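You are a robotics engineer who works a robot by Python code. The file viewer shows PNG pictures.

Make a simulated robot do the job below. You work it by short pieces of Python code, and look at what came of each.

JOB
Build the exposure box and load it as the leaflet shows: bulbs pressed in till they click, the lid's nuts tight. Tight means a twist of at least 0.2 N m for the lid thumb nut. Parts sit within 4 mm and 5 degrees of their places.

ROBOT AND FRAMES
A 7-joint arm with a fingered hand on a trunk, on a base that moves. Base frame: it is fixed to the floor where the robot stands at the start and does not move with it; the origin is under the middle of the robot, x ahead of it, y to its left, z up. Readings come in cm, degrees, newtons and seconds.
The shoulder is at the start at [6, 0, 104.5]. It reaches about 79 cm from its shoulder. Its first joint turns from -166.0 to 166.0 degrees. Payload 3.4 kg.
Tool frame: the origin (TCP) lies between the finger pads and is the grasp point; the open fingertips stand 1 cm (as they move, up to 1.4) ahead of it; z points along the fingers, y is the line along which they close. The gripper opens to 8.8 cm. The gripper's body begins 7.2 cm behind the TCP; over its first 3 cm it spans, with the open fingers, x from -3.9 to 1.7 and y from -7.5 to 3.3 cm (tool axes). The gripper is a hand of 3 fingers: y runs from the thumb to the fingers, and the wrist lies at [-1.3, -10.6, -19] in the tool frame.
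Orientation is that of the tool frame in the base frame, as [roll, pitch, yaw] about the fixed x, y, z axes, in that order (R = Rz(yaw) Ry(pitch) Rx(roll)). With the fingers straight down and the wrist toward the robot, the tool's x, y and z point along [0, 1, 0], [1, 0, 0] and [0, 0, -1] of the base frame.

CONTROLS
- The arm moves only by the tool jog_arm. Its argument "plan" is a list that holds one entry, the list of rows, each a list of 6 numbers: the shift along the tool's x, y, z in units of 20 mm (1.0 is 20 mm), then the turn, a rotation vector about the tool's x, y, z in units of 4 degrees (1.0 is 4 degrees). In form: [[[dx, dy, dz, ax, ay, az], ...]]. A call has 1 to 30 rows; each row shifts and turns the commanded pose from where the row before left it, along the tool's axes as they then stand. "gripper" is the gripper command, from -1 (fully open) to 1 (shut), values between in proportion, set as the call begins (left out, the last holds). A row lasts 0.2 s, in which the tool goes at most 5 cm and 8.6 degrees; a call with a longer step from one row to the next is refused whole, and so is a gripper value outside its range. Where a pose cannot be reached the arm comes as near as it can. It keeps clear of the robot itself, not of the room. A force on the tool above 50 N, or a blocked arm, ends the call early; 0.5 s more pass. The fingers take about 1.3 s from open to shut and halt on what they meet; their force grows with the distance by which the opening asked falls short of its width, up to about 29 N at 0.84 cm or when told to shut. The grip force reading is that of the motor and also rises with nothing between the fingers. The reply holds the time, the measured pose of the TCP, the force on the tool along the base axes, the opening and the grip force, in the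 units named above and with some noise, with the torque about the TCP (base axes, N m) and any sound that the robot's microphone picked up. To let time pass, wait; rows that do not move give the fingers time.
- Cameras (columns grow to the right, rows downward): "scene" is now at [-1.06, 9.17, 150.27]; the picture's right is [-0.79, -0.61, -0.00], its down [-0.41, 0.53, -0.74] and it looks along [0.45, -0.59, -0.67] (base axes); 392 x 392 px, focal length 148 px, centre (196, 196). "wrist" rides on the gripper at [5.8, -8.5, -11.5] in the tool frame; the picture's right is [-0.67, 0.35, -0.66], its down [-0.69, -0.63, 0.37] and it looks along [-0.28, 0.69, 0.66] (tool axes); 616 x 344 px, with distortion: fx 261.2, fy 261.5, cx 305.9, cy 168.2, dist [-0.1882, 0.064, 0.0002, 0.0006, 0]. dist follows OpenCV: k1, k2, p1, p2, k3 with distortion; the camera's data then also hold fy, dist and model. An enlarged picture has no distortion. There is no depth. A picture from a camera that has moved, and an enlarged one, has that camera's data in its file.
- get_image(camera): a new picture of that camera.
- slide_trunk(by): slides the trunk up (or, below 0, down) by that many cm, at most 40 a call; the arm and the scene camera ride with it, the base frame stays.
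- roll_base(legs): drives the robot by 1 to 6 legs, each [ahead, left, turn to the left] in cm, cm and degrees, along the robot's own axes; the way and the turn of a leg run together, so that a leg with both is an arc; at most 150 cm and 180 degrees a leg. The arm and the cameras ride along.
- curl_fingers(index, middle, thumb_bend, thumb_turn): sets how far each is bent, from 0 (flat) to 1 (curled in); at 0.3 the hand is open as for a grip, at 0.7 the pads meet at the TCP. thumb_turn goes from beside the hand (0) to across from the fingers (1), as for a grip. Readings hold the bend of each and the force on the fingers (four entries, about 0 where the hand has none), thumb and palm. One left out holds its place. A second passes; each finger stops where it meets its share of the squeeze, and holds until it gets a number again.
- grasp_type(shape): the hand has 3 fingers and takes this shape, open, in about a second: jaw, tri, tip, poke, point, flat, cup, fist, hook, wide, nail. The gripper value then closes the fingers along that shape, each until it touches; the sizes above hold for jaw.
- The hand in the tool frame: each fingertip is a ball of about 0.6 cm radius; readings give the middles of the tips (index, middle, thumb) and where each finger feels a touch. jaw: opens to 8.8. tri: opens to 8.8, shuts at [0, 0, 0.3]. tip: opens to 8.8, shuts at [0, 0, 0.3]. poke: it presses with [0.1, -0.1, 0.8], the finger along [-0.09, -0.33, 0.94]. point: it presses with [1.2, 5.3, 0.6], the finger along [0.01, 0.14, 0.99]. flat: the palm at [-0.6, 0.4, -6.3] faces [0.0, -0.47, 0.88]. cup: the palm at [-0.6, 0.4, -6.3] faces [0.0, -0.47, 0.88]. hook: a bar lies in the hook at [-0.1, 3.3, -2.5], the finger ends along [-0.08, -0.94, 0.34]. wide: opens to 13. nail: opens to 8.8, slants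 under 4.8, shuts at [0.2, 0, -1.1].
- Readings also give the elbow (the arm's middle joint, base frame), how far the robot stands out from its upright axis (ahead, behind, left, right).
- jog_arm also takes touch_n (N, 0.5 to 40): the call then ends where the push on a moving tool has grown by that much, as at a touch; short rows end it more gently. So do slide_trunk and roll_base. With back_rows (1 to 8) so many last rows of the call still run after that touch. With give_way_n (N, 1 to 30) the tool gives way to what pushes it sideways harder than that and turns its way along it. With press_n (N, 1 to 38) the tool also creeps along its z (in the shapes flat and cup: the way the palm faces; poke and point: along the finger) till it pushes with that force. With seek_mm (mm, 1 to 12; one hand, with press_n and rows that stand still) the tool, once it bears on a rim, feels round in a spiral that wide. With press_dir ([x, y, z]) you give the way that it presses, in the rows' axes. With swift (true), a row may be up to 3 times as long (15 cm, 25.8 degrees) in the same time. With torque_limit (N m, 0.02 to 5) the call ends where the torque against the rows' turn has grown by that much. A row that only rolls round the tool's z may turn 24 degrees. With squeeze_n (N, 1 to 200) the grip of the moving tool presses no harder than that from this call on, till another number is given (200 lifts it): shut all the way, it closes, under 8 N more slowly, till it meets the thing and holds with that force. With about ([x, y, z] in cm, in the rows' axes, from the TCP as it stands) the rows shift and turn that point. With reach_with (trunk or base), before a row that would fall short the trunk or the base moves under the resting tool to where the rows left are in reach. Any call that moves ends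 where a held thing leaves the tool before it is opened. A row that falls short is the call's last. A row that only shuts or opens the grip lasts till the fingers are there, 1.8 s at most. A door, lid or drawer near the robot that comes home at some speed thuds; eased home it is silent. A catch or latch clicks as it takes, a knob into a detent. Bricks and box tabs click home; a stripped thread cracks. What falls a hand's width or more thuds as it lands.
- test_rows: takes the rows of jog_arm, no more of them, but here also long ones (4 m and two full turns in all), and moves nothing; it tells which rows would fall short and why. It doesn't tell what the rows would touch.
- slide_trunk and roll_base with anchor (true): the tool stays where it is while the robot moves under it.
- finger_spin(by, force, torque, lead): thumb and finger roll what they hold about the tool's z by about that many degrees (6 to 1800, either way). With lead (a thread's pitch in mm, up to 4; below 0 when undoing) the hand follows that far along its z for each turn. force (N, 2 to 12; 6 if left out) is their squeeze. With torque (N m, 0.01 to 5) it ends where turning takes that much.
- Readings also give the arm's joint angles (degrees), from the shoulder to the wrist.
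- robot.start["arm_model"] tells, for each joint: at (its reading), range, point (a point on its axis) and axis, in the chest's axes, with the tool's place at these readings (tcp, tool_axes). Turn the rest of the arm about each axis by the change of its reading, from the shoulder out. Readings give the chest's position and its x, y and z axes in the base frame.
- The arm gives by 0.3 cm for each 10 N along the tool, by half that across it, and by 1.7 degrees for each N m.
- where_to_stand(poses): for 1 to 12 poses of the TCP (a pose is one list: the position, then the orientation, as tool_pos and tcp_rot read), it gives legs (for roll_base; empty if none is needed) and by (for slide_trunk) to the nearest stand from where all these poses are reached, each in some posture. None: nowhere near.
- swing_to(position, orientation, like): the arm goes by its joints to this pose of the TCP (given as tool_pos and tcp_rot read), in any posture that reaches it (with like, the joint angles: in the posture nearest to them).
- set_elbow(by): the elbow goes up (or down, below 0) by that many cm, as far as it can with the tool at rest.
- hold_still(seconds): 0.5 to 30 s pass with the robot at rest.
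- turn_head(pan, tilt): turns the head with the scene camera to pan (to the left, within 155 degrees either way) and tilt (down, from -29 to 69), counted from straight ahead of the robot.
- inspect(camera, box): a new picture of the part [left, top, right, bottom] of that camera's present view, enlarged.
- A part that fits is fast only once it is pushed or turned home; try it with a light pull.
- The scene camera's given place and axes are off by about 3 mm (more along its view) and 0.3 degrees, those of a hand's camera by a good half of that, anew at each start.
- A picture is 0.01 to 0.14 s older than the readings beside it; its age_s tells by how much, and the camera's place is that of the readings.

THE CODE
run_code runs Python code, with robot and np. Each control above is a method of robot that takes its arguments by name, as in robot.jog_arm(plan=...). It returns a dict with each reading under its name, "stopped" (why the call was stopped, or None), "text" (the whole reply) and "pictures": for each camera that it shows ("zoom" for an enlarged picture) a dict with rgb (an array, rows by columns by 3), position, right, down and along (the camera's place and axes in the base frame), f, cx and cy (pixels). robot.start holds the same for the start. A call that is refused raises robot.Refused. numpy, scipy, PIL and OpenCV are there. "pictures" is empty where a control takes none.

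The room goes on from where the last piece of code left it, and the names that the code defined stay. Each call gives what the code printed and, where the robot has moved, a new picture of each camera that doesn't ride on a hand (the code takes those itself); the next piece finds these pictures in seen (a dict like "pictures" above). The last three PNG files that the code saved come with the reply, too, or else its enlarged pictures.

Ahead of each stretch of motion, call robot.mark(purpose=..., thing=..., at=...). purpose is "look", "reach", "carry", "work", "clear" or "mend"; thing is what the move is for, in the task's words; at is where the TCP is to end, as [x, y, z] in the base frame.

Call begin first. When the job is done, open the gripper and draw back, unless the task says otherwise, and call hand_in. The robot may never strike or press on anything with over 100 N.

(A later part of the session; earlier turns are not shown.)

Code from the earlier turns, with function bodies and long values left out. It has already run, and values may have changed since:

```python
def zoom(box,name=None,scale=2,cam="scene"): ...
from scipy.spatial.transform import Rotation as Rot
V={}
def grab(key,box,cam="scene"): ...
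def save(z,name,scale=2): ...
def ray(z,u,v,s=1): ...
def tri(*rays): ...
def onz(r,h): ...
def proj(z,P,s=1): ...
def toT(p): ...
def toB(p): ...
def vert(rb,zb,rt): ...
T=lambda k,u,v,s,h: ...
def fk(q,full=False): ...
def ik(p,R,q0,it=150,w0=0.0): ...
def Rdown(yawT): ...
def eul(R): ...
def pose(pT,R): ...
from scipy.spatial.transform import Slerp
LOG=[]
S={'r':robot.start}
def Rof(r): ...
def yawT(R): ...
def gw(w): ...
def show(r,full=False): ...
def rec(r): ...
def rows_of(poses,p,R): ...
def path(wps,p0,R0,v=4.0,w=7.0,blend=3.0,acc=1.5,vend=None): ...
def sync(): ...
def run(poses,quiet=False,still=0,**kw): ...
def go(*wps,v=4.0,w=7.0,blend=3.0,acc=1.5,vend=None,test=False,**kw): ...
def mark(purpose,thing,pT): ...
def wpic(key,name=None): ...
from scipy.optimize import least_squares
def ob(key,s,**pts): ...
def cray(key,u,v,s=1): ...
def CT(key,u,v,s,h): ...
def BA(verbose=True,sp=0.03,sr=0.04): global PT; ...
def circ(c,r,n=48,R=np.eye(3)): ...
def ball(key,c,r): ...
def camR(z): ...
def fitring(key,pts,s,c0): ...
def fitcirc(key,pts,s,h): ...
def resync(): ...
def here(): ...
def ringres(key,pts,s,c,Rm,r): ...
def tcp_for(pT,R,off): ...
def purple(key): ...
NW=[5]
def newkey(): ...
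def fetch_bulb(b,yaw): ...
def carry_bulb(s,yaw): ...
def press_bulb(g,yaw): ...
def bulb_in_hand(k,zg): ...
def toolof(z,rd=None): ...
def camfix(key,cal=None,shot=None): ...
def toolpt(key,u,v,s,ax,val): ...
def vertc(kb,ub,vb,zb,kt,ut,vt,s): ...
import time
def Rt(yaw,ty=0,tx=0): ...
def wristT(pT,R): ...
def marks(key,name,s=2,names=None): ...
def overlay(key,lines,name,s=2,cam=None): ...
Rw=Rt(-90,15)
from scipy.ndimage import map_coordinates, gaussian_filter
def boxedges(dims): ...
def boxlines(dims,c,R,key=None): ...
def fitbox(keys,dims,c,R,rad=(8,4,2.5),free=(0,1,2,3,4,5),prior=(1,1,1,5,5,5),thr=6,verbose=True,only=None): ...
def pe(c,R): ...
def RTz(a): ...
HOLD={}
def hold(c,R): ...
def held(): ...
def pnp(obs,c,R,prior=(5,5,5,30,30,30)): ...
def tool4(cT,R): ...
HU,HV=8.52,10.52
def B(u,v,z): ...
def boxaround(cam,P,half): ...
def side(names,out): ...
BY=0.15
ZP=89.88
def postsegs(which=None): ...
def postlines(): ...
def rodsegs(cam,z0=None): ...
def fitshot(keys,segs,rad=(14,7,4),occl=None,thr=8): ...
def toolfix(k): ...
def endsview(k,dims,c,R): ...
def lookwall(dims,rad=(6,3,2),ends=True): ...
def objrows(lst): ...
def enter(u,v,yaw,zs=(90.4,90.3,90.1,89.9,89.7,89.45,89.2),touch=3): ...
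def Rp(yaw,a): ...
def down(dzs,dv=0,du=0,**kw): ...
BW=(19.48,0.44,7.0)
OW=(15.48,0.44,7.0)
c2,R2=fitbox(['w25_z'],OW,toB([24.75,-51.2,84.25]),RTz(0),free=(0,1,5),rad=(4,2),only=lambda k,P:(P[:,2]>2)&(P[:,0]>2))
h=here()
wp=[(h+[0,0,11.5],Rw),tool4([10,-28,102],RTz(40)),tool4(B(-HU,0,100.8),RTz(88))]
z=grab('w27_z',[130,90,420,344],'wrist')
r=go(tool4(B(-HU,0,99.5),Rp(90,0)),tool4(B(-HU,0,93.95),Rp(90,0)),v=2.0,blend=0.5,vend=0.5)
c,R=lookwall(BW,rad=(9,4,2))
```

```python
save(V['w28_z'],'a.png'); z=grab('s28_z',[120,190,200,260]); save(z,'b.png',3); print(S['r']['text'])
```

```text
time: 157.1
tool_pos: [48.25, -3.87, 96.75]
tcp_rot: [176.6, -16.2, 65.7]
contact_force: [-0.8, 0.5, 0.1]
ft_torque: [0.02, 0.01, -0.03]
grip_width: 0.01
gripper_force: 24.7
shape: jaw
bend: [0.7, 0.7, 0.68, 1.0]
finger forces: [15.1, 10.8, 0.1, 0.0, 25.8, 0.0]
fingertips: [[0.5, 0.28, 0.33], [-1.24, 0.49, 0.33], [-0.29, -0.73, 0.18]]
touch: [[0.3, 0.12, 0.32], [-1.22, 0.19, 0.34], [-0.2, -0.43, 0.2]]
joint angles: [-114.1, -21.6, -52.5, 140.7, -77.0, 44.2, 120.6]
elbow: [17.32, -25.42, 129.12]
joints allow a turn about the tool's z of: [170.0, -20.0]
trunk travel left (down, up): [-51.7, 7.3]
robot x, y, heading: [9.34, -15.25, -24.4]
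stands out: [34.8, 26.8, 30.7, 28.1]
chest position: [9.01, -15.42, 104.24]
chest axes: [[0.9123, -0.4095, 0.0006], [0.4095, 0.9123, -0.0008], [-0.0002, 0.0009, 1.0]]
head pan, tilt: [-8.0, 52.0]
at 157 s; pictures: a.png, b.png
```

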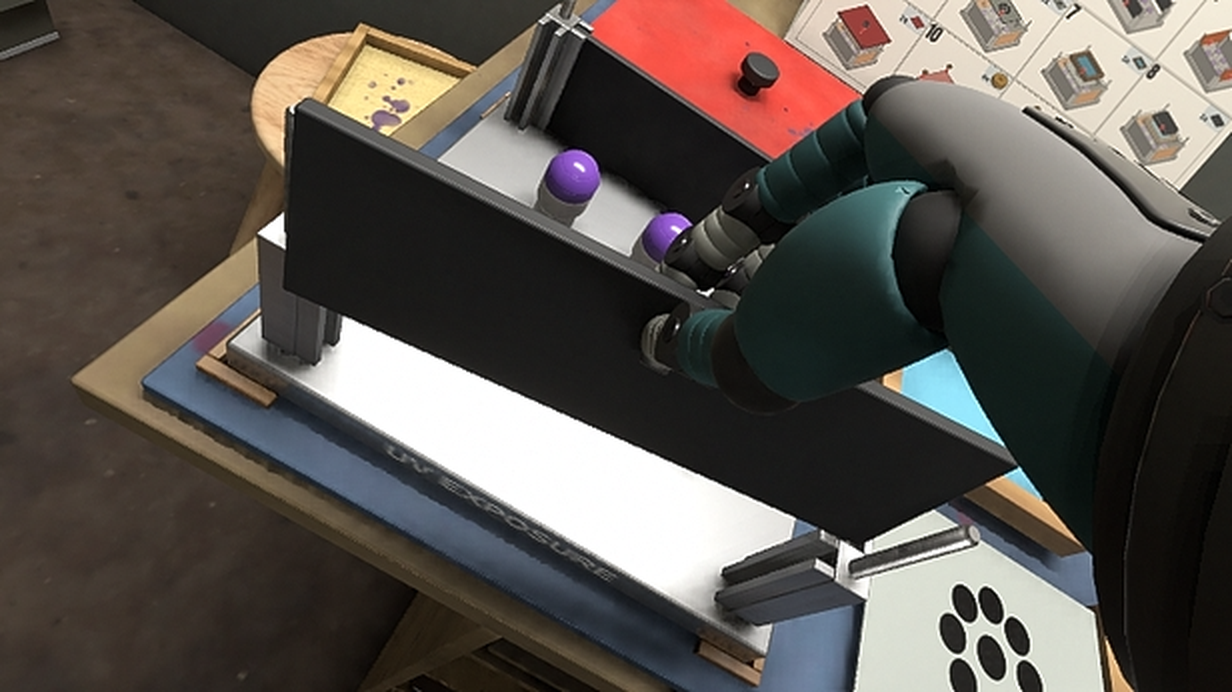

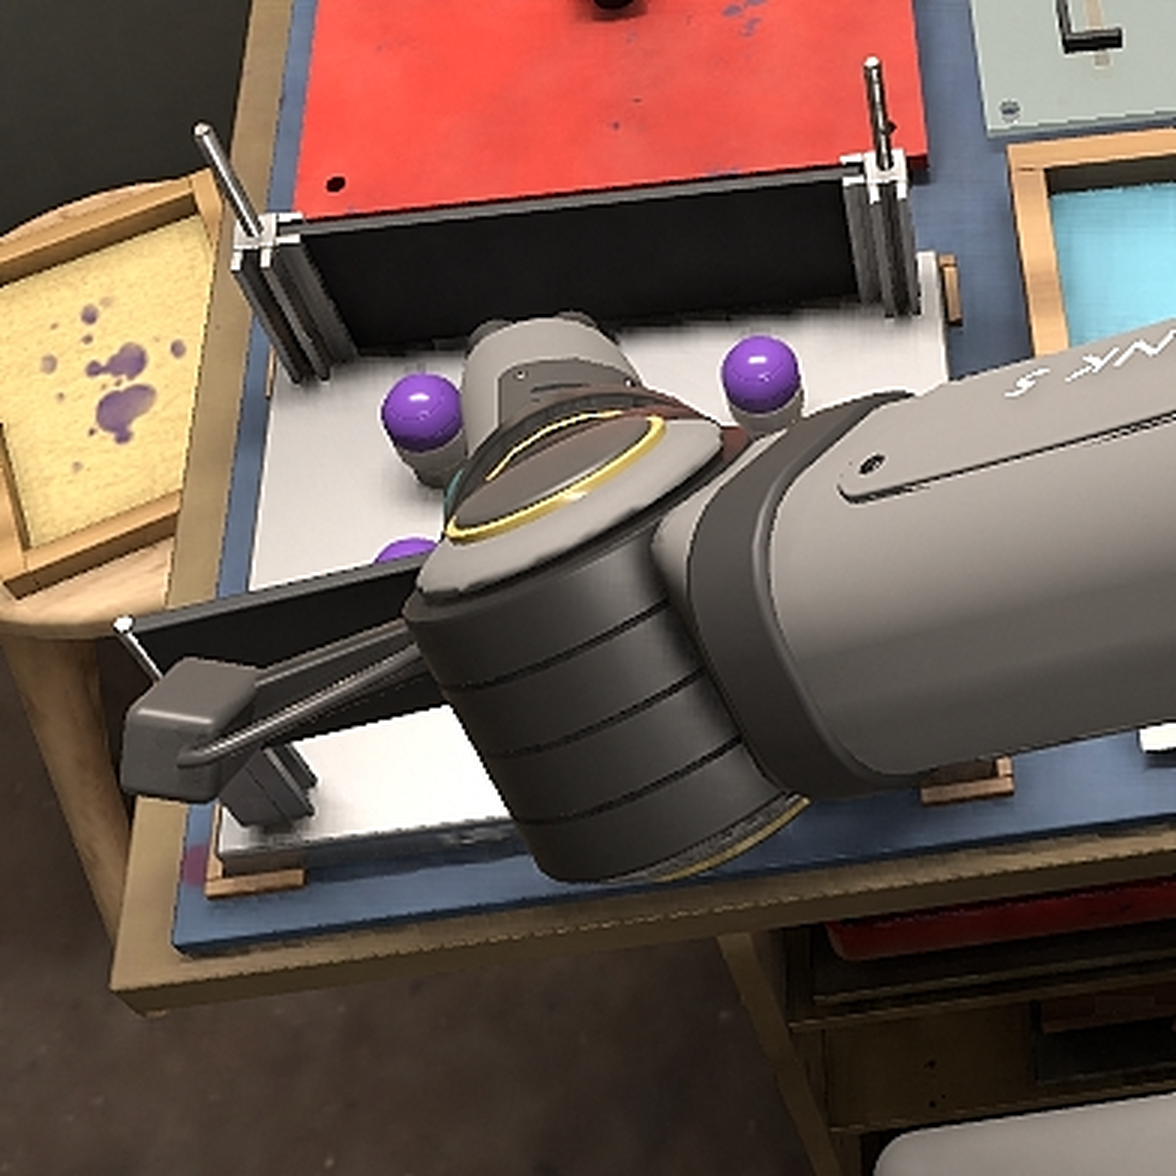

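```python
L2=BW[0]/2
def refit(k,dims,tl,bl,br,tr,c,R):
    L2=dims[0]/2; t=dims[1]/2
    ob_=[(k+'_z',*uv,2,P) for uv,P in [(tl,[L2,t,3.5]),(bl,[L2,t,-3.5]),(br,[-L2,t,-3.5]),(tr,[-L2,t,3.5])] if uv]
    c,R=pnp(ob_,c,R,prior=(1,1,1,4,10,10))
    c,R=fitbox([k+'_z'],dims,c,R,rad=(4,2)); hold(c,R); print(pe(c,R),toT(c+R@[L2,0,-3.5]),toT(c+R@[-L2,0,-3.5])); print(HOLD['c'],Rot.from_matrix(HOLD['R']).as_euler('xyz',degrees=True))
    overlay(k+'_z',boxlines(dims,c,R,k+'_z')+postlines(),'a.png'); return c,R
c,R=refit('w28',BW,(295,110),(284,289),(861,545),(1018,464),toB([-9.1,-0.5,93.9]),Rp(95,0))
```

```text
pnp res 0.87
fit n 190 inl 191 dx [-0.01  0.06  0.06 -0.12 -0.61  0.09]
c [-9.3  -0.81 93.85] rpy(T) [ 4.12  1.18 96.67] [-10.67   8.76  90.16] [ -8.41 -10.58  90.56]
[-1.08 -0.33  2.59] [-170.47  -16.78   -7.9 ]
at 157 s; pictures: a.png
```

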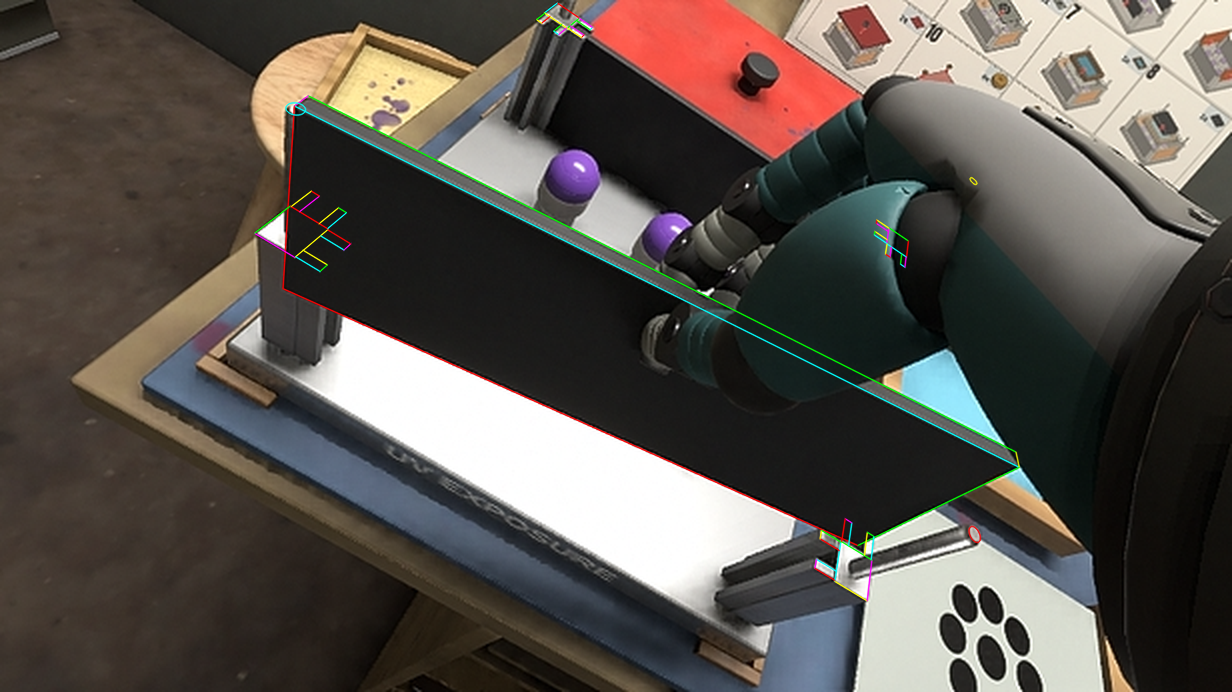

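```python
r=run(objrows([(B(-HU+du,dv,z+3.5),RTz(90+BY+dy)@Rot.from_euler('xy',[rr,a],degrees=True).as_matrix()) for du,dv,z,dy,rr,a in [(-0.12,-0.15,90.5,4.5,2.8,0.6),(-0.05,-0.03,90.55,2,1.2,0.2),(0,0,90.5,0,0,0)]]),still=2,squeeze_n=14); print(r['fingertips'])
c,R=lookwall(BW,rad=(14,7,3,2)); print(B(-HU,0,0),HOLD['c'],Rot.from_matrix(HOLD['R']).as_euler('xyz',degrees=True))
```

```text
t158.2 T [-9.11 -0.31 96.68] yaw -7.0 z [0.157, 0.293, -0.943] F [-1.27 -0.35 -0.5 ] M [-0.04 -0.02 -0.02] w 0.06 gf 14.7 stop: None | mean force: [0.03, -0.14, -1.03] / touch: [[0.61, 0.0, 0.3], [-0.79, 0.03, 0.32], [-0.04, -0.39, 0.26]] / joints allow a turn about the tool's z of: [170.0, -10.0]
[[0.54, 0.4, 0.32], [-0.82, 0.52, 0.24], [0.09, -0.78, 0.19]]
fit n 176 inl 176 dx [ 0.17  0.   -0.16 -6.05 -1.12 -3.34]
shot w29 [-0.03 -0.01 -0.09  0.01 -0.01 -0.04] n 175 inl 164
w29 c [-9.19 -0.34 93.82] rpy(T) [-6.07 -1.39 87.34] bottom ends [-8.37  9.46 90.57] [ -9.27 -10.    90.1 ]
[-9.12 -0.54  0.  ] [-0.97 -0.38  2.78] [-177.53  -16.01   -4.32]
at 158 s; pictures: scene, a.png
```

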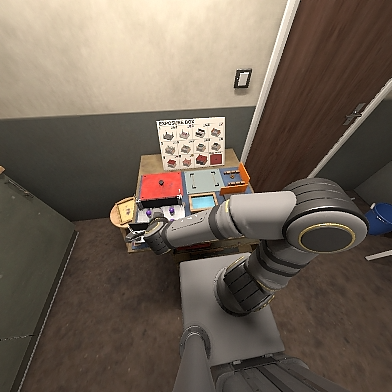

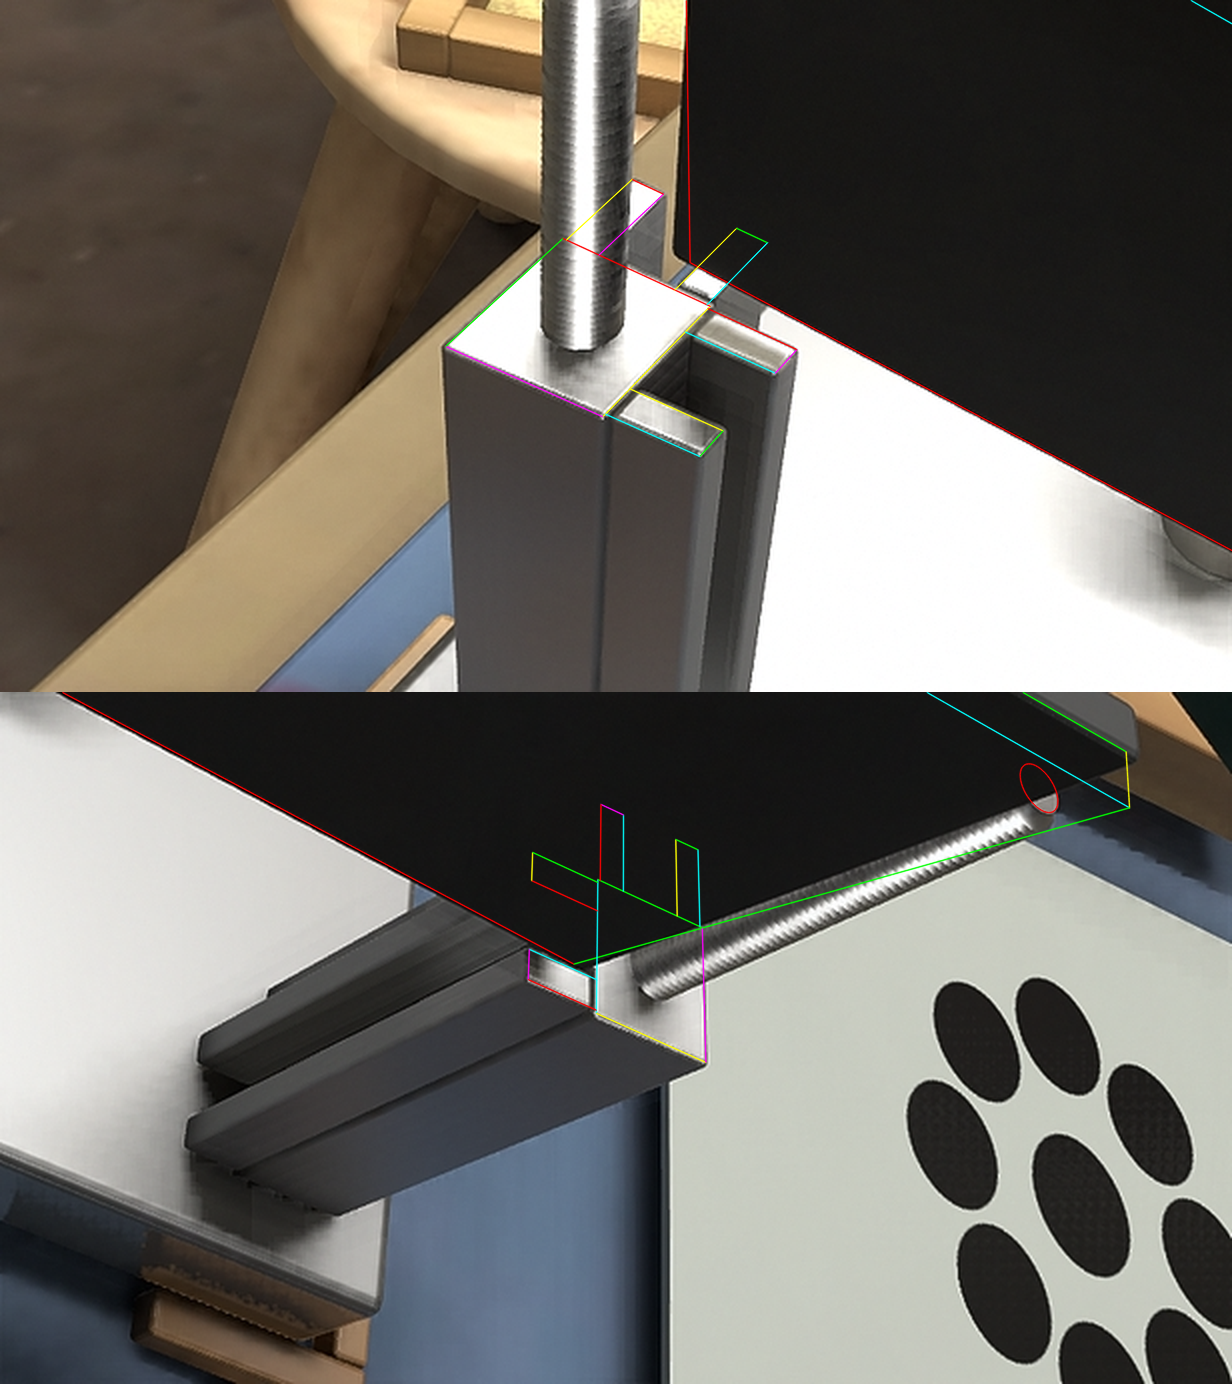

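```python
import itertools
def edgescore(k,dims,c,R,cache={}):
    if cache.get('k')!=k:
        im=gaussian_filter(np.sqrt(V[k]['rgb'].astype(float))*16,(1.0,1.0,0)); cache.update(k=k,gx=np.gradient(im,axis=1),gy=np.gradient(im,axis=0))
    z=camfix(k); sc=0
    for p0,p1,n1,n2 in boxedges(dims):
        d=z['position']-(c+R@(p0+p1)/2); Ln=np.linalg.norm(p1-p0)
        if (d@(R@n1)>0)==(d@(R@n2)>0) or Ln<1: continue
        P=p0+(p1-p0)*np.linspace(.03,.97,40)[:,None]; uv=proj(z,c+P@R.T)-0.5; t=uv[-1]-uv[0]; t/=np.linalg.norm(t)
        g=np.stack([-t[1]*map_coordinates(cache['gx'][...,j],uv.T[::-1],order=1)+t[0]*map_coordinates(cache['gy'][...,j],uv.T[::-1],order=1) for j in range(3)],1)
        sc+=np.minimum(np.linalg.norm(g,axis=1),15).mean()
    return sc
def multifit(k,dims,c,R,pivot,angs=((-5,0,5),(-3,0,3),(-6,-3,0,3,6))):
    best=[]
    for a in itertools.product(*angs):
        D=R@Rot.from_euler('xyz',a,degrees=True).as_matrix()@R.T
        c1,R1=fitbox([k],dims,pivot+D@(c-pivot),D@R,rad=(8,3),verbose=False,prior=(.3,.3,.3,5,5,5)); best.append((edgescore(k,dims,c1,R1),c1,R1))
    best.sort(key=lambda b:-b[0]); print('scores',[round(b[0],1) for b in best[:5]])
    return fitbox([k],dims,best[0][1],best[0][2],rad=(2.5,2))
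def lookwall(dims,k=None,multi=True):
    if k is None:
        resync(); NW[0]+=1; k='w%d'%NW[0]; wpic(k); grab(k+'_z',[130,90,420,344],'wrist')
    c,R=multifit(k+'_z',dims,*held(),S['p']) if multi else fitbox([k+'_z'],dims,*held(),rad=(8,4,2)); hold(c,R)
    if k+'_l' not in V:
        for n,s in(('l',1),('r',-1)):
            e=c+R@np.array([s*dims[0]/2,0,0]); e[2]=ZP+0.5
            grab(k+'_'+n,boxaround('wrist',e,34),'wrist')
        fitshot([k+'_l',k+'_r'],postsegs()+rodsegs(camfix(k)['position'])); toolfix(k)
    c,R=held(); endsview(k,dims,c,R)
    print(k,pe(c,R),'bottom ends',toT(c+R@[dims[0]/2,0,-3.5]),toT(c+R@[-dims[0]/2,0,-3.5])); print('  hold',HOLD['c'],Rot.from_matrix(HOLD['R']).as_euler('xyz',degrees=True))
    return c,R
t0=time.time(); c,R=lookwall(BW,'w29'); print(time.time()-t0)
```

```text
scores [np.float64(56.2), np.float64(55.7), np.float64(55.3), np.float64(55.2), np.float64(55.1)]
fit n 183 inl 172 dx [ 0.05  0.01  0.02 -0.04  0.25 -0.14]
w29 c [-9.16 -0.3  93.77] rpy(T) [-5.92 -1.43 87.38] bottom ends [-8.35  9.49 90.53] [-9.24 -9.96 90.05]
  hold [-0.95 -0.35  2.84] [-177.37  -15.98   -4.35]
9.30921483039856
at 158 s; pictures: a.png
```

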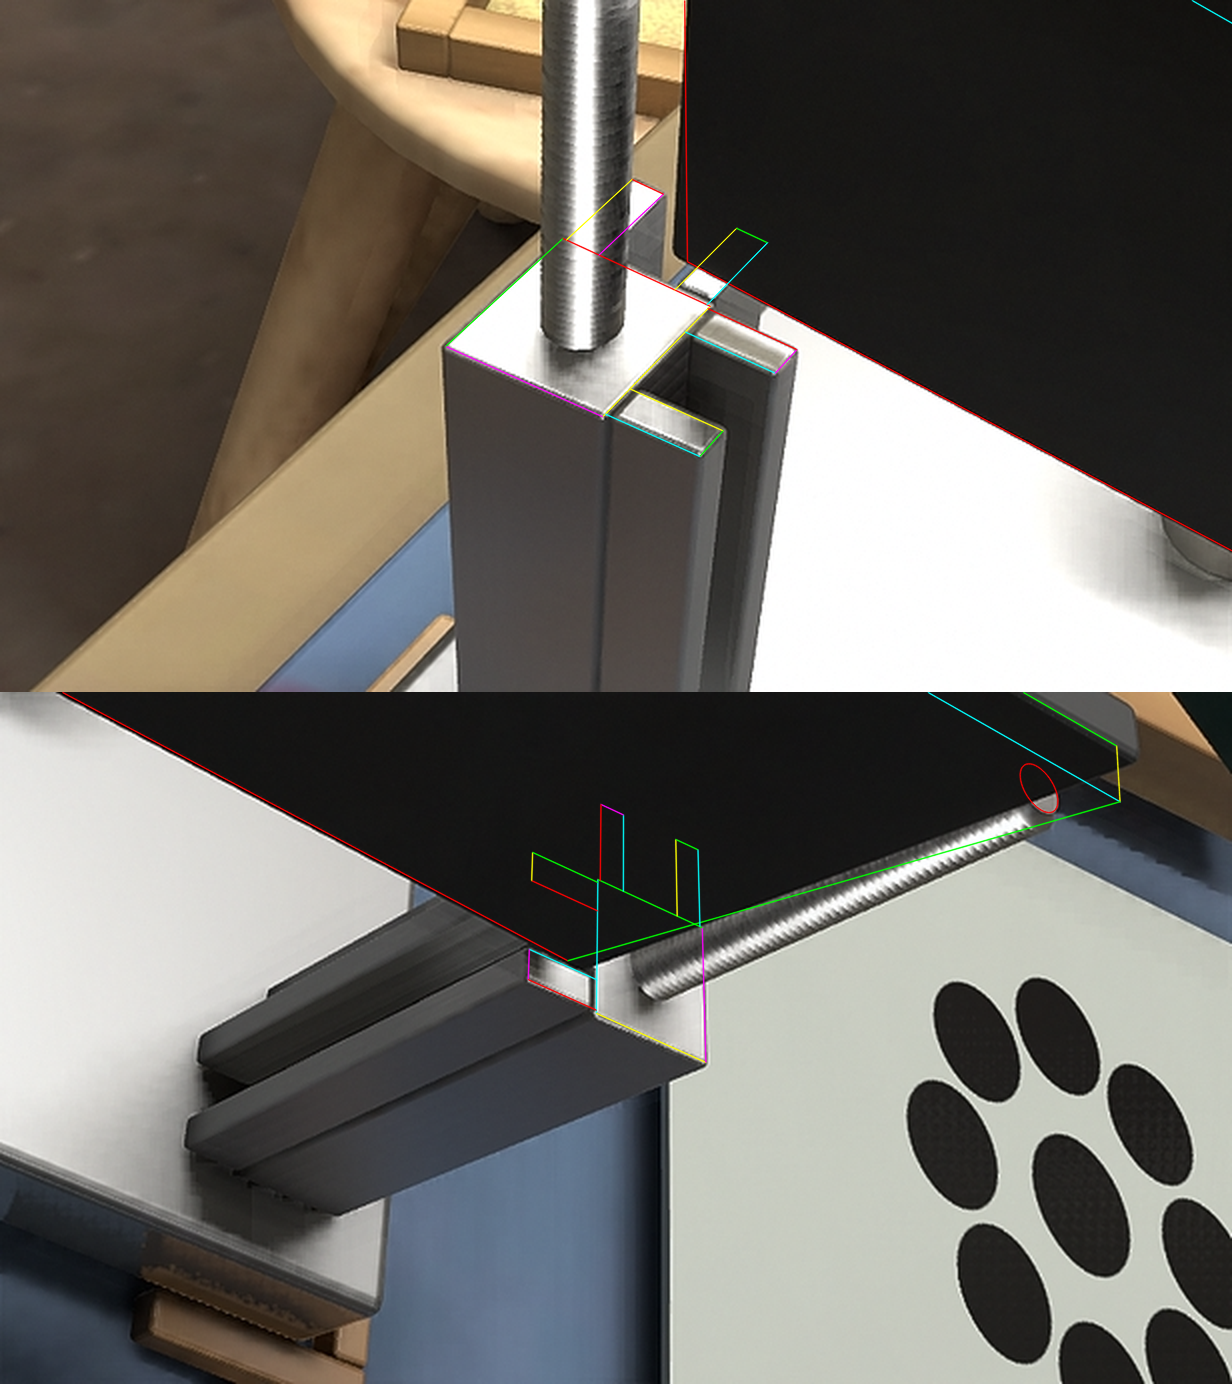

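```python
c,R=pnp([('w29_l',673,256,2,[L2,.22,-3.5]),('w29_r',590,277,2,[-L2,.22,-3.5]),('w29_r',1140,70,2,[-L2,.22,3.5]),('w29_r',1136,18,2,[-L2,-.22,3.5])],c,R,prior=(.3,.3,.3,4,4,4)); print(pe(c,R))
c,R=fitbox(['w29_z','w29_l','w29_r'],BW,c,R,rad=(3,2)); hold(c,R); print(pe(c,R),toT(c+R@[L2,0,-3.5]),toT(c+R@[-L2,0,-3.5])); print(HOLD['c'],Rot.from_matrix(HOLD['R']).as_euler('xyz',degrees=True))
endsview('w29',BW,c,R); overlay('w29_z',boxlines(BW,c,R,'w29_z'),'b.png')
```

```text
pnp res 1.05
c [-9.18 -0.01 94.02] rpy(T) [-4.32  0.67 86.3 ]
fit n 236 inl 240 dx [-0.13 -0.03  0.06  1.27 -1.55  0.55]
c [-9.17 -0.14 94.08] rpy(T) [-3.05 -0.84 86.95] [-8.46  9.62 90.73] [-9.5  -9.83 90.44]
[-0.7  -0.34  2.59] [-174.62  -16.62   -4.  ]
at 158 s; pictures: a.png, b.png
```

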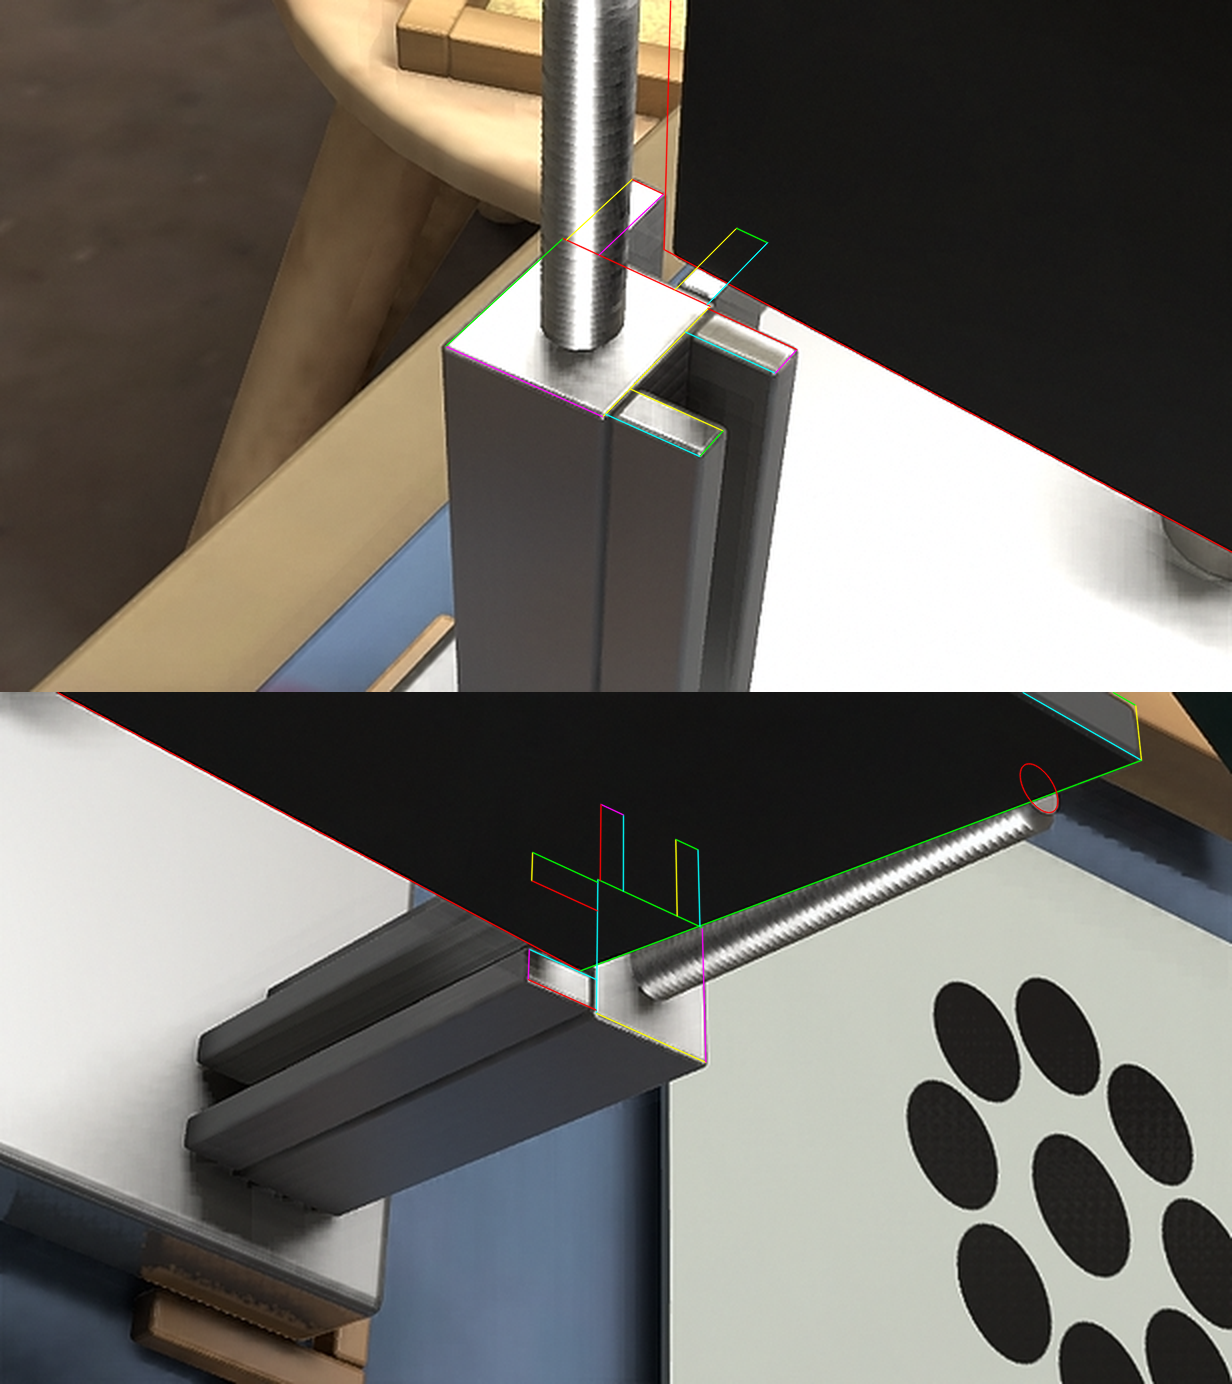

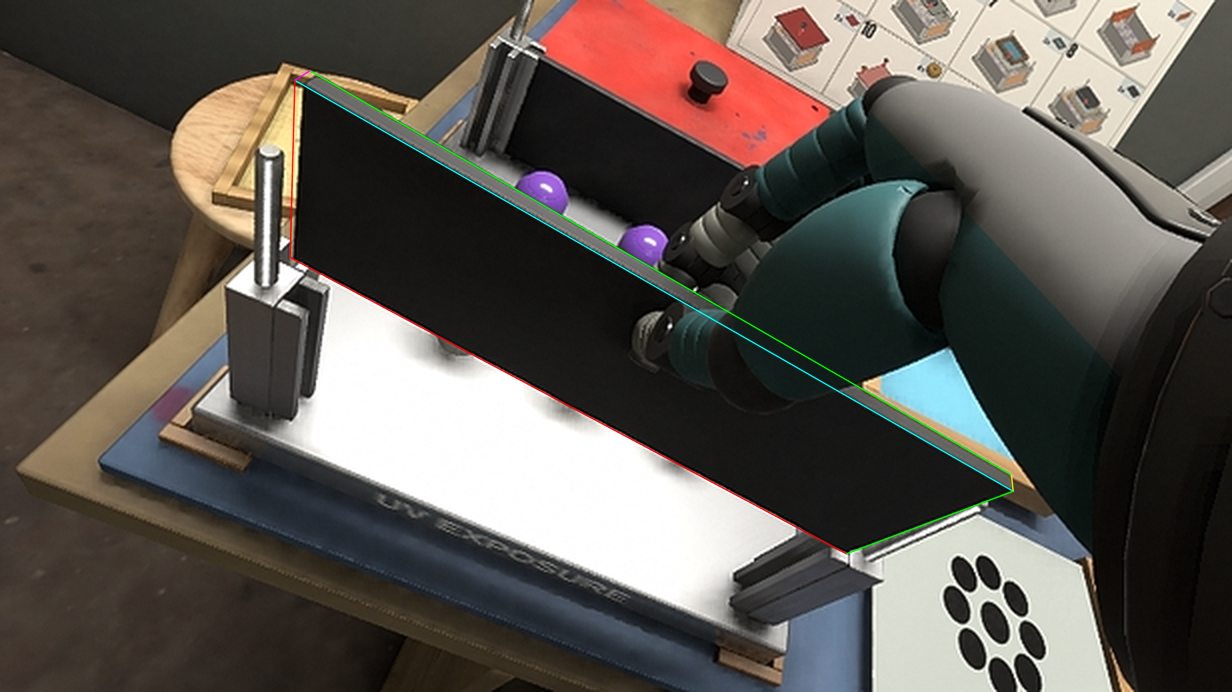

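```python
def fitface(keys,dims,c,R,rad=(12,5,3),prior=(1,1,1,8,8,8),verbose=True,thr=14):
    c0,R0=c.copy(),R.copy(); x=np.zeros(6); a,t,b=np.array(dims)/2
    IM={k:gaussian_filter(np.sqrt(V[k]['rgb'].astype(float))*16,(0.6,0.6,0)) for k in keys}
    def pose(x): return c0+R0@x[:3],R0@Rot.from_rotvec(x[3:],degrees=True).as_matrix()
    for rr0 in rad:
        c,R=pose(x); G={}
        for k in keys:
            z=camfix(k); H,W=IM[k].shape[:2]; sg=np.sign((z['position']-c)@R[:,1]); M=[]; rr=rr0*(1 if z['f']<700 else 2)
            Cn=np.array([[a,sg*t,b],[a,sg*t,-b],[-a,sg*t,-b],[-a,sg*t,b]])
            for i in range(4):
                p0,p1=Cn[i],Cn[(i+1)%4]; P=p0+(p1-p0)*np.linspace(.04,.96,50)[:,None]
                uv=proj(z,c+P@R.T); tt=proj(z,c+(P+(p1-p0)*.01)@R.T)-uv; tt/=np.linalg.norm(tt,axis=1)[:,None]; nn=np.stack([-tt[:,1],tt[:,0]],1)
                if (uv[25]-proj(z,c+R@[0,sg*t,0])[0])@nn[25]<0: nn=-nn
                ss=np.arange(-rr,rr+.01,.25)
                for Pi,u,ni in zip(P,uv,nn):
                    if not(3<u[0]<W-3 and 3<u[1]<H-3): continue
                    q=u-0.5+ss[:,None]*ni
                    pr=np.stack([map_coordinates(IM[k][...,j],[q[:,1],q[:,0]],order=1,mode='nearest') for j in range(3)],1)
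                    d=np.linalg.norm(pr-pr[:4].mean(0),axis=1); w=np.where(d>thr)[0]
                    if not len(w) or w[0]<3: continue
                    gr=np.linalg.norm(np.gradient(pr,0.25,axis=0),axis=1); j=w[0]-2+np.argmax(gr[w[0]-2:w[0]+7])
                    M.append((Pi,u+ss[j]*ni,ni))
            if M: G[k]=[np.array([m[j] for m in M]) for j in range(3)]
        Z={k:camfix(k) for k in G}
        def f(y):
            c,R=pose(y); return np.concatenate([((proj(Z[k],c+G[k][0]@R.T)-G[k][1])*G[k][2]).sum(1)*min(1,900/Z[k]['f']) for k in G]+[y/np.array(prior)])
        o=least_squares(f,x,loss='soft_l1',f_scale=0.7); o=least_squares(f,o.x,loss='cauchy',f_scale=0.7); x=o.x
    if verbose: print('face n',len(o.fun),'inl',int((np.abs(o.fun)<1).sum()),'dx',x)
    return pose(x)
def lookwall(dims,k=None,rad=(22,10,5,3)):
    if k is None:
        resync(); NW[0]+=1; k='w%d'%NW[0]; wpic(k); grab(k+'_z',[130,90,420,344],'wrist')
    c,R=fitface([k+'_z'],dims,*held(),rad=rad); hold(c,R)
    if k+'_l' not in V:
        for n,s in(('l',1),('r',-1)):
            e=c+R@np.array([s*dims[0]/2,0,0]); e[2]=ZP+0.5
            grab(k+'_'+n,boxaround('wrist',e,34),'wrist')
        fitshot([k+'_l',k+'_r'],postsegs()+rodsegs(camfix(k)['position'])); toolfix(k)
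    c,R=fitface([k+'_z',k+'_l',k+'_r'],dims,*held(),rad=(3,2.5)); hold(c,R); endsview(k,dims,c,R)
    print(k,pe(c,R),'bottom ends',toT(c+R@[dims[0]/2,0,-3.5]),toT(c+R@[-dims[0]/2,0,-3.5])); print('  hold',HOLD['c'],Rot.from_matrix(HOLD['R']).as_euler('xyz',degrees=True))
    return c,R
c,R=lookwall(BW,'w29')
# calibrate on the wall standing in its rack (known pose), and on the first wall when touching the posts
for k,cc,RR in [('w25_z',toB([24.76,-48.05,84.23]),RTz(0.16)),('w22_z',toB([7.94,-0.38,92.98]),RTz(90.38)),('w18_z',toB([7.9,-0.45,92.84]),Rp(90.3,2.5))]:
    c1,R1=fitface([k],BW,cc,RR,rad=(5,3)); print(k,pe(c1,R1),toT(c1+R1@[L2,0,-3.5]),toT(c1+R1@[-L2,0,-3.5]))
```

```text
face n 198 inl 194 dx [-0.17 -0.07 -0.07  0.18 -0.74  0.47]
face n 299 inl 297 dx [ 0.03  0.02  0.01  0.16  0.13 -0.14]
w29 c [-9.12 -0.28 94.02] rpy(T) [-2.72 -1.42 87.31] bottom ends [-8.5   9.52 90.77] [-9.41 -9.93 90.29]
  hold [-0.85 -0.29  2.61] [-174.2   -15.99   -4.27]
face n 196 inl 189 dx [-0.01 -0.01 -0.03 -0.18  0.25 -0.08]
w25_z c [ 24.75 -48.06  84.2 ] rpy(T) [-0.18  0.25  0.08] [ 34.48 -48.06  80.65] [ 15.   -48.09  80.74]
face n 197 inl 196 dx [ 0.   -0.02 -0.05 -0.58  0.64 -0.01]
w22_z c [ 7.96 -0.38 92.93] rpy(T) [-0.58  0.64 90.37] [ 7.94  9.32 89.32] [  8.06 -10.15  89.54]
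face n 196 inl 191 dx [ 0.02 -0.07 -0.1  -0.71  0.23 -0.21]
w18_z c [ 7.97 -0.43 92.74] rpy(T) [-0.72  2.73 90.24] [ 7.97  9.13 88.78] [  8.06 -10.33  89.71]
at 158 s; pictures: a.png
```

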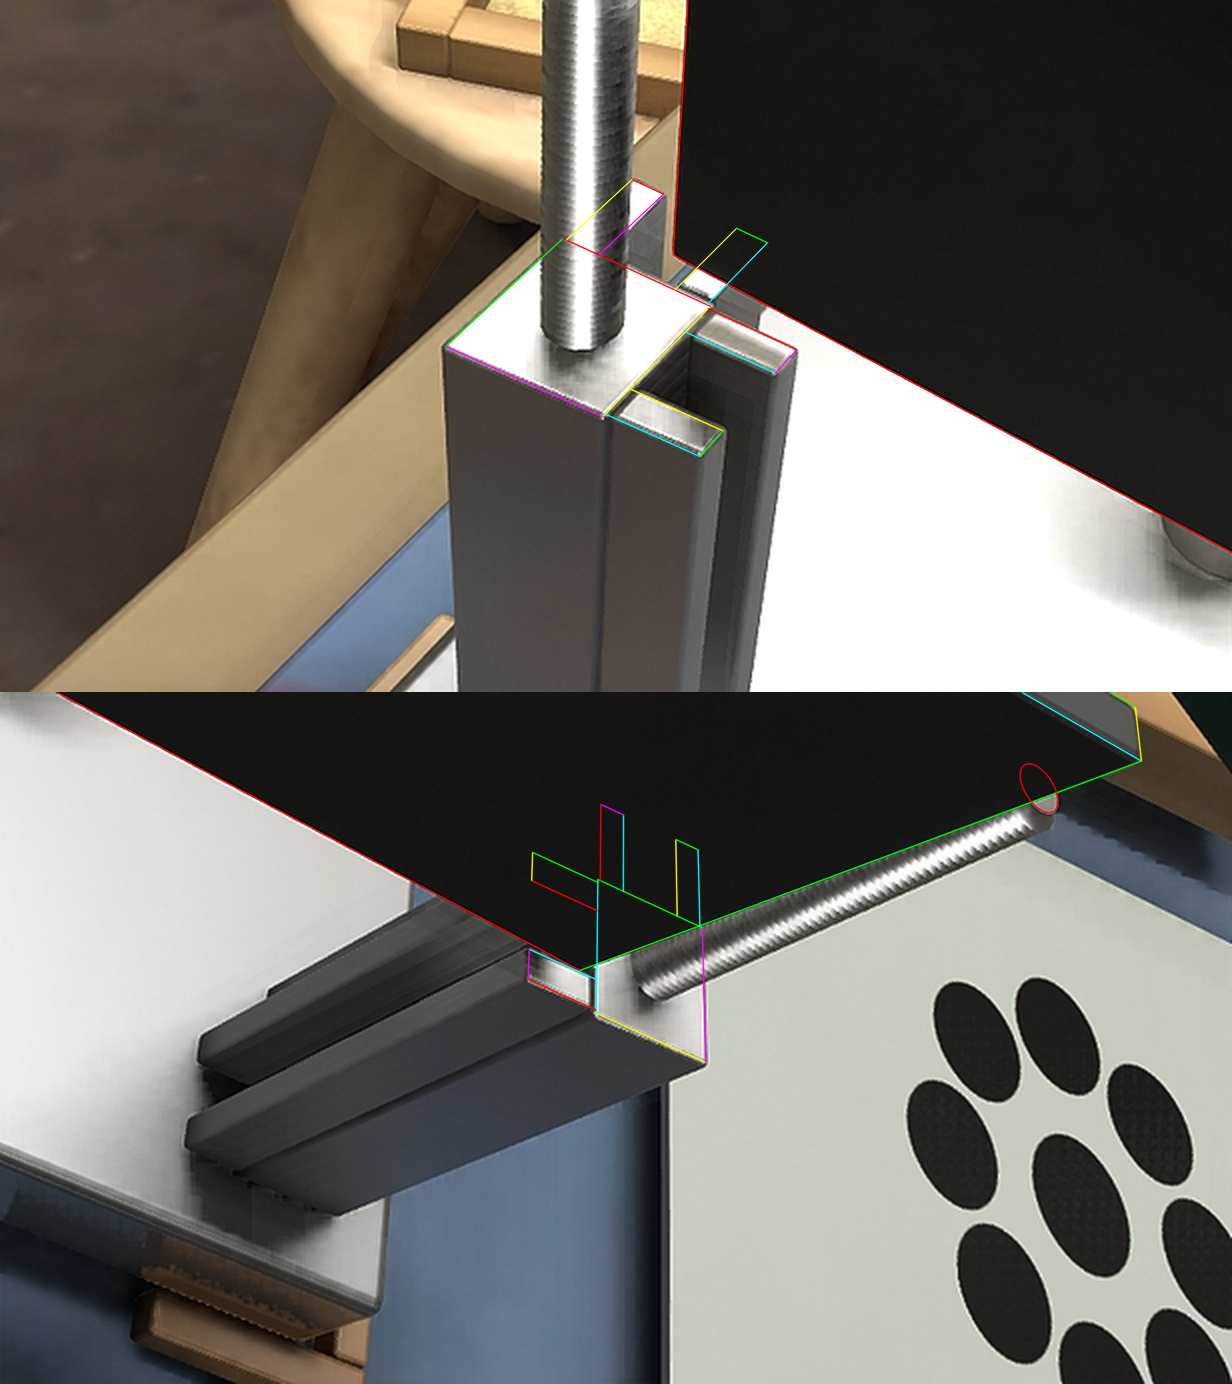

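```python
def square(u,v,yaw,zb,n=3,**kw):
    c,R=held(); R1=Rp(yaw,0); c1=B(u,v,zb+3.5); c0=toT(c); sl=Slerp([0,1],Rot.from_matrix([R,R1]))
    return run(objrows([(c0+(c1-c0)*t,sl(t).as_matrix()) for t in np.linspace(0,1,n+1)[1:]]),**kw)
r=square(-HU,0,90,90.25,still=1); print(r['fingertips'])
c,R=lookwall(BW); print(B(-HU,0,0))
```

```text
t159.7 T [-9.02 -0.52 96.7 ] yaw -4.4 z [0.097, 0.277, -0.956] F [ 0.59  0.16 -0.6 ] M [-0.02  0.02  0.03] w 0.06 gf 13.8 stop: None | touch: [[0.83, -0.03, 0.3], [-0.93, -0.07, 0.15], [0.3, -0.4, 0.26]] / joints allow a turn about the tool's z of: [170.0, -20.0]
[[0.76, 0.34, 0.36], [-1.0, 0.41, 0.28], [0.38, -0.82, 0.17]]
face n 93 inl 73 dx [  4.16  -4.64  -5.95  14.34   2.95 -19.01]
shot w30 [ 0.    0.03  0.01 -0.    0.   -0.  ] n 13 inl 11
face n 118 inl 95 dx [ 0.01 -0.04 -0.06 -0.06 -0.65  0.43]
w30 c [-4.43  3.52 87.8 ] rpy(T) [13.66  4.41 71.48] bottom ends [-2.21 12.75 83.66] [-8.38 -5.67 85.16]
  hold [1.65 3.57 9.97] [-166.04  -21.46   14.68]
[-9.12 -0.54  0.  ]
at 160 s; pictures: scene, a.png
```

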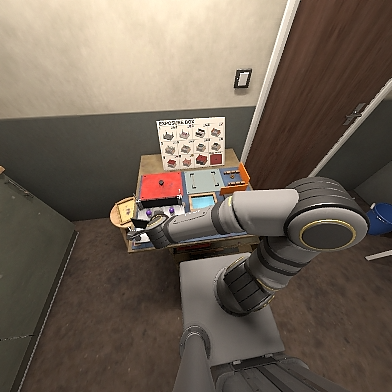

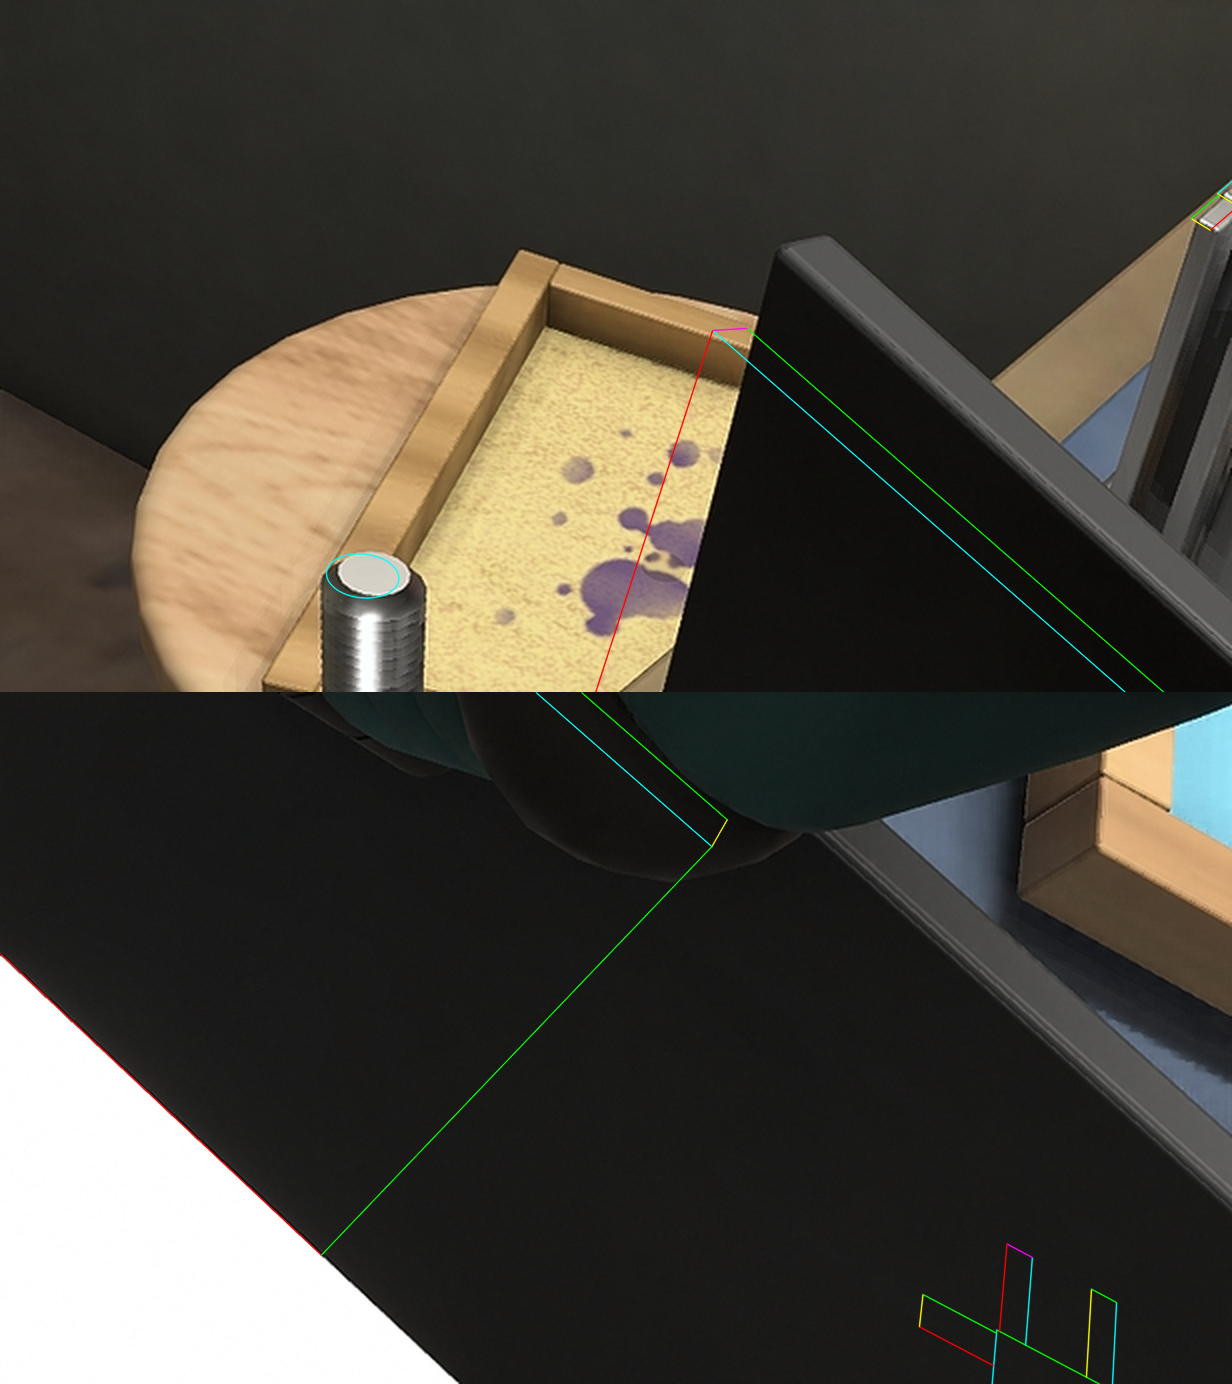

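```python
save(V['w30_z'],'a.png'); print(S['r']['text'])
for L in LOG[-9:]: print(L['time'],L['bend'],L['finger forces'],L['fingertips'])
```

```text
time: 159.7
tool_pos: [48.27, -3.9, 96.7]
tcp_rot: [175.3, -16.4, 62.5]
contact_force: [0.6, -0.1, -0.6]
ft_torque: [-0.01, 0.03, 0.03]
grip_width: 0.06
gripper_force: 13.8
shape: jaw
bend: [0.69, 0.71, 0.68, 1.0]
finger forces: [9.6, 3.3, 0.1, 0.1, 12.9, 0.0]
fingertips: [[0.76, 0.34, 0.36], [-1.0, 0.41, 0.28], [0.38, -0.82, 0.17]]
touch: [[0.83, -0.03, 0.3], [-0.93, -0.07, 0.15], [0.3, -0.4, 0.26]]
joint angles: [-113.4, -18.4, -50.5, 140.6, -77.0, 45.4, 125.9]
elbow: [17.11, -23.99, 129.62]
joints allow a turn about the tool's z of: [170.0, -20.0]
trunk travel left (down, up): [-51.7, 7.3]
robot x, y, heading: [9.34, -15.25, -24.4]
stands out: [34.7, 26.7, 31.4, 28.1]
chest position: [9.01, -15.42, 104.24]
chest axes: [[0.9123, -0.4095, 0.0006], [0.4095, 0.9123, -0.0008], [-0.0002, 0.001, 1.0]]
head pan, tilt: [-8.0, 52.0]
139.6 [0.7, 0.7, 0.7, 1.0] [16.4, 7.7, 0.1, 0.0, 23.9, 0.0] [[0.5, 0.57, 0.32], [-1.09, 0.52, 0.32], [0.07, -0.58, 0.23]]
141.2 [0.63, 0.63, 0.63, 1.0] [0.0, 0.0, 0.0, 0.0, 0.0, 0.0] [[0.53, 1.39, 0.38], [-0.93, 1.34, 0.34], [0.03, -1.44, 0.21]]
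145.9 [0.63, 0.63, 0.63, 1.0] [0.1, 0.0, 0.0, 0.0, 0.0, 0.1] [[0.53, 1.39, 0.38], [-0.93, 1.34, 0.34], [0.03, -1.44, 0.21]]
147.9 [0.63, 0.65, 0.63, 1.0] [0.0, 2.7, 0.0, 0.1, 0.1, 0.0] [[0.53, 1.39, 0.38], [-0.85, 1.19, 0.33], [0.03, -1.44, 0.21]]
150.2 [0.7, 0.7, 0.68, 1.0] [16.6, 8.2, 0.0, 0.1, 23.3, 0.0] [[0.49, 0.5, 0.32], [-0.98, 0.48, 0.25], [0.0, -0.69, 0.18]]
155.4 [0.7, 0.7, 0.68, 1.0] [15.1, 9.0, 0.0, 0.1, 23.9, 0.1] [[0.49, 0.5, 0.32], [-0.89, 0.49, 0.23], [-0.08, -0.72, 0.26]]
157.1 [0.7, 0.7, 0.68, 1.0] [15.1, 10.8, 0.1, 0.0, 25.8, 0.0] [[0.5, 0.28, 0.33], [-1.24, 0.49, 0.33], [-0.29, -0.73, 0.18]]
158.2 [0.7, 0.7, 0.68, 1.0] [9.1, 5.0, 0.0, 0.0, 14.2, 0.0] [[0.54, 0.4, 0.32], [-0.82, 0.52, 0.24], [0.09, -0.78, 0.19]]
159.7 [0.69, 0.71, 0.68, 1.0] [9.6, 3.3, 0.1, 0.1, 12.9, 0.0] [[0.76, 0.34, 0.36], [-1.0, 0.41, 0.28], [0.38, -0.82, 0.17]]
at 160 s; pictures: a.png
```

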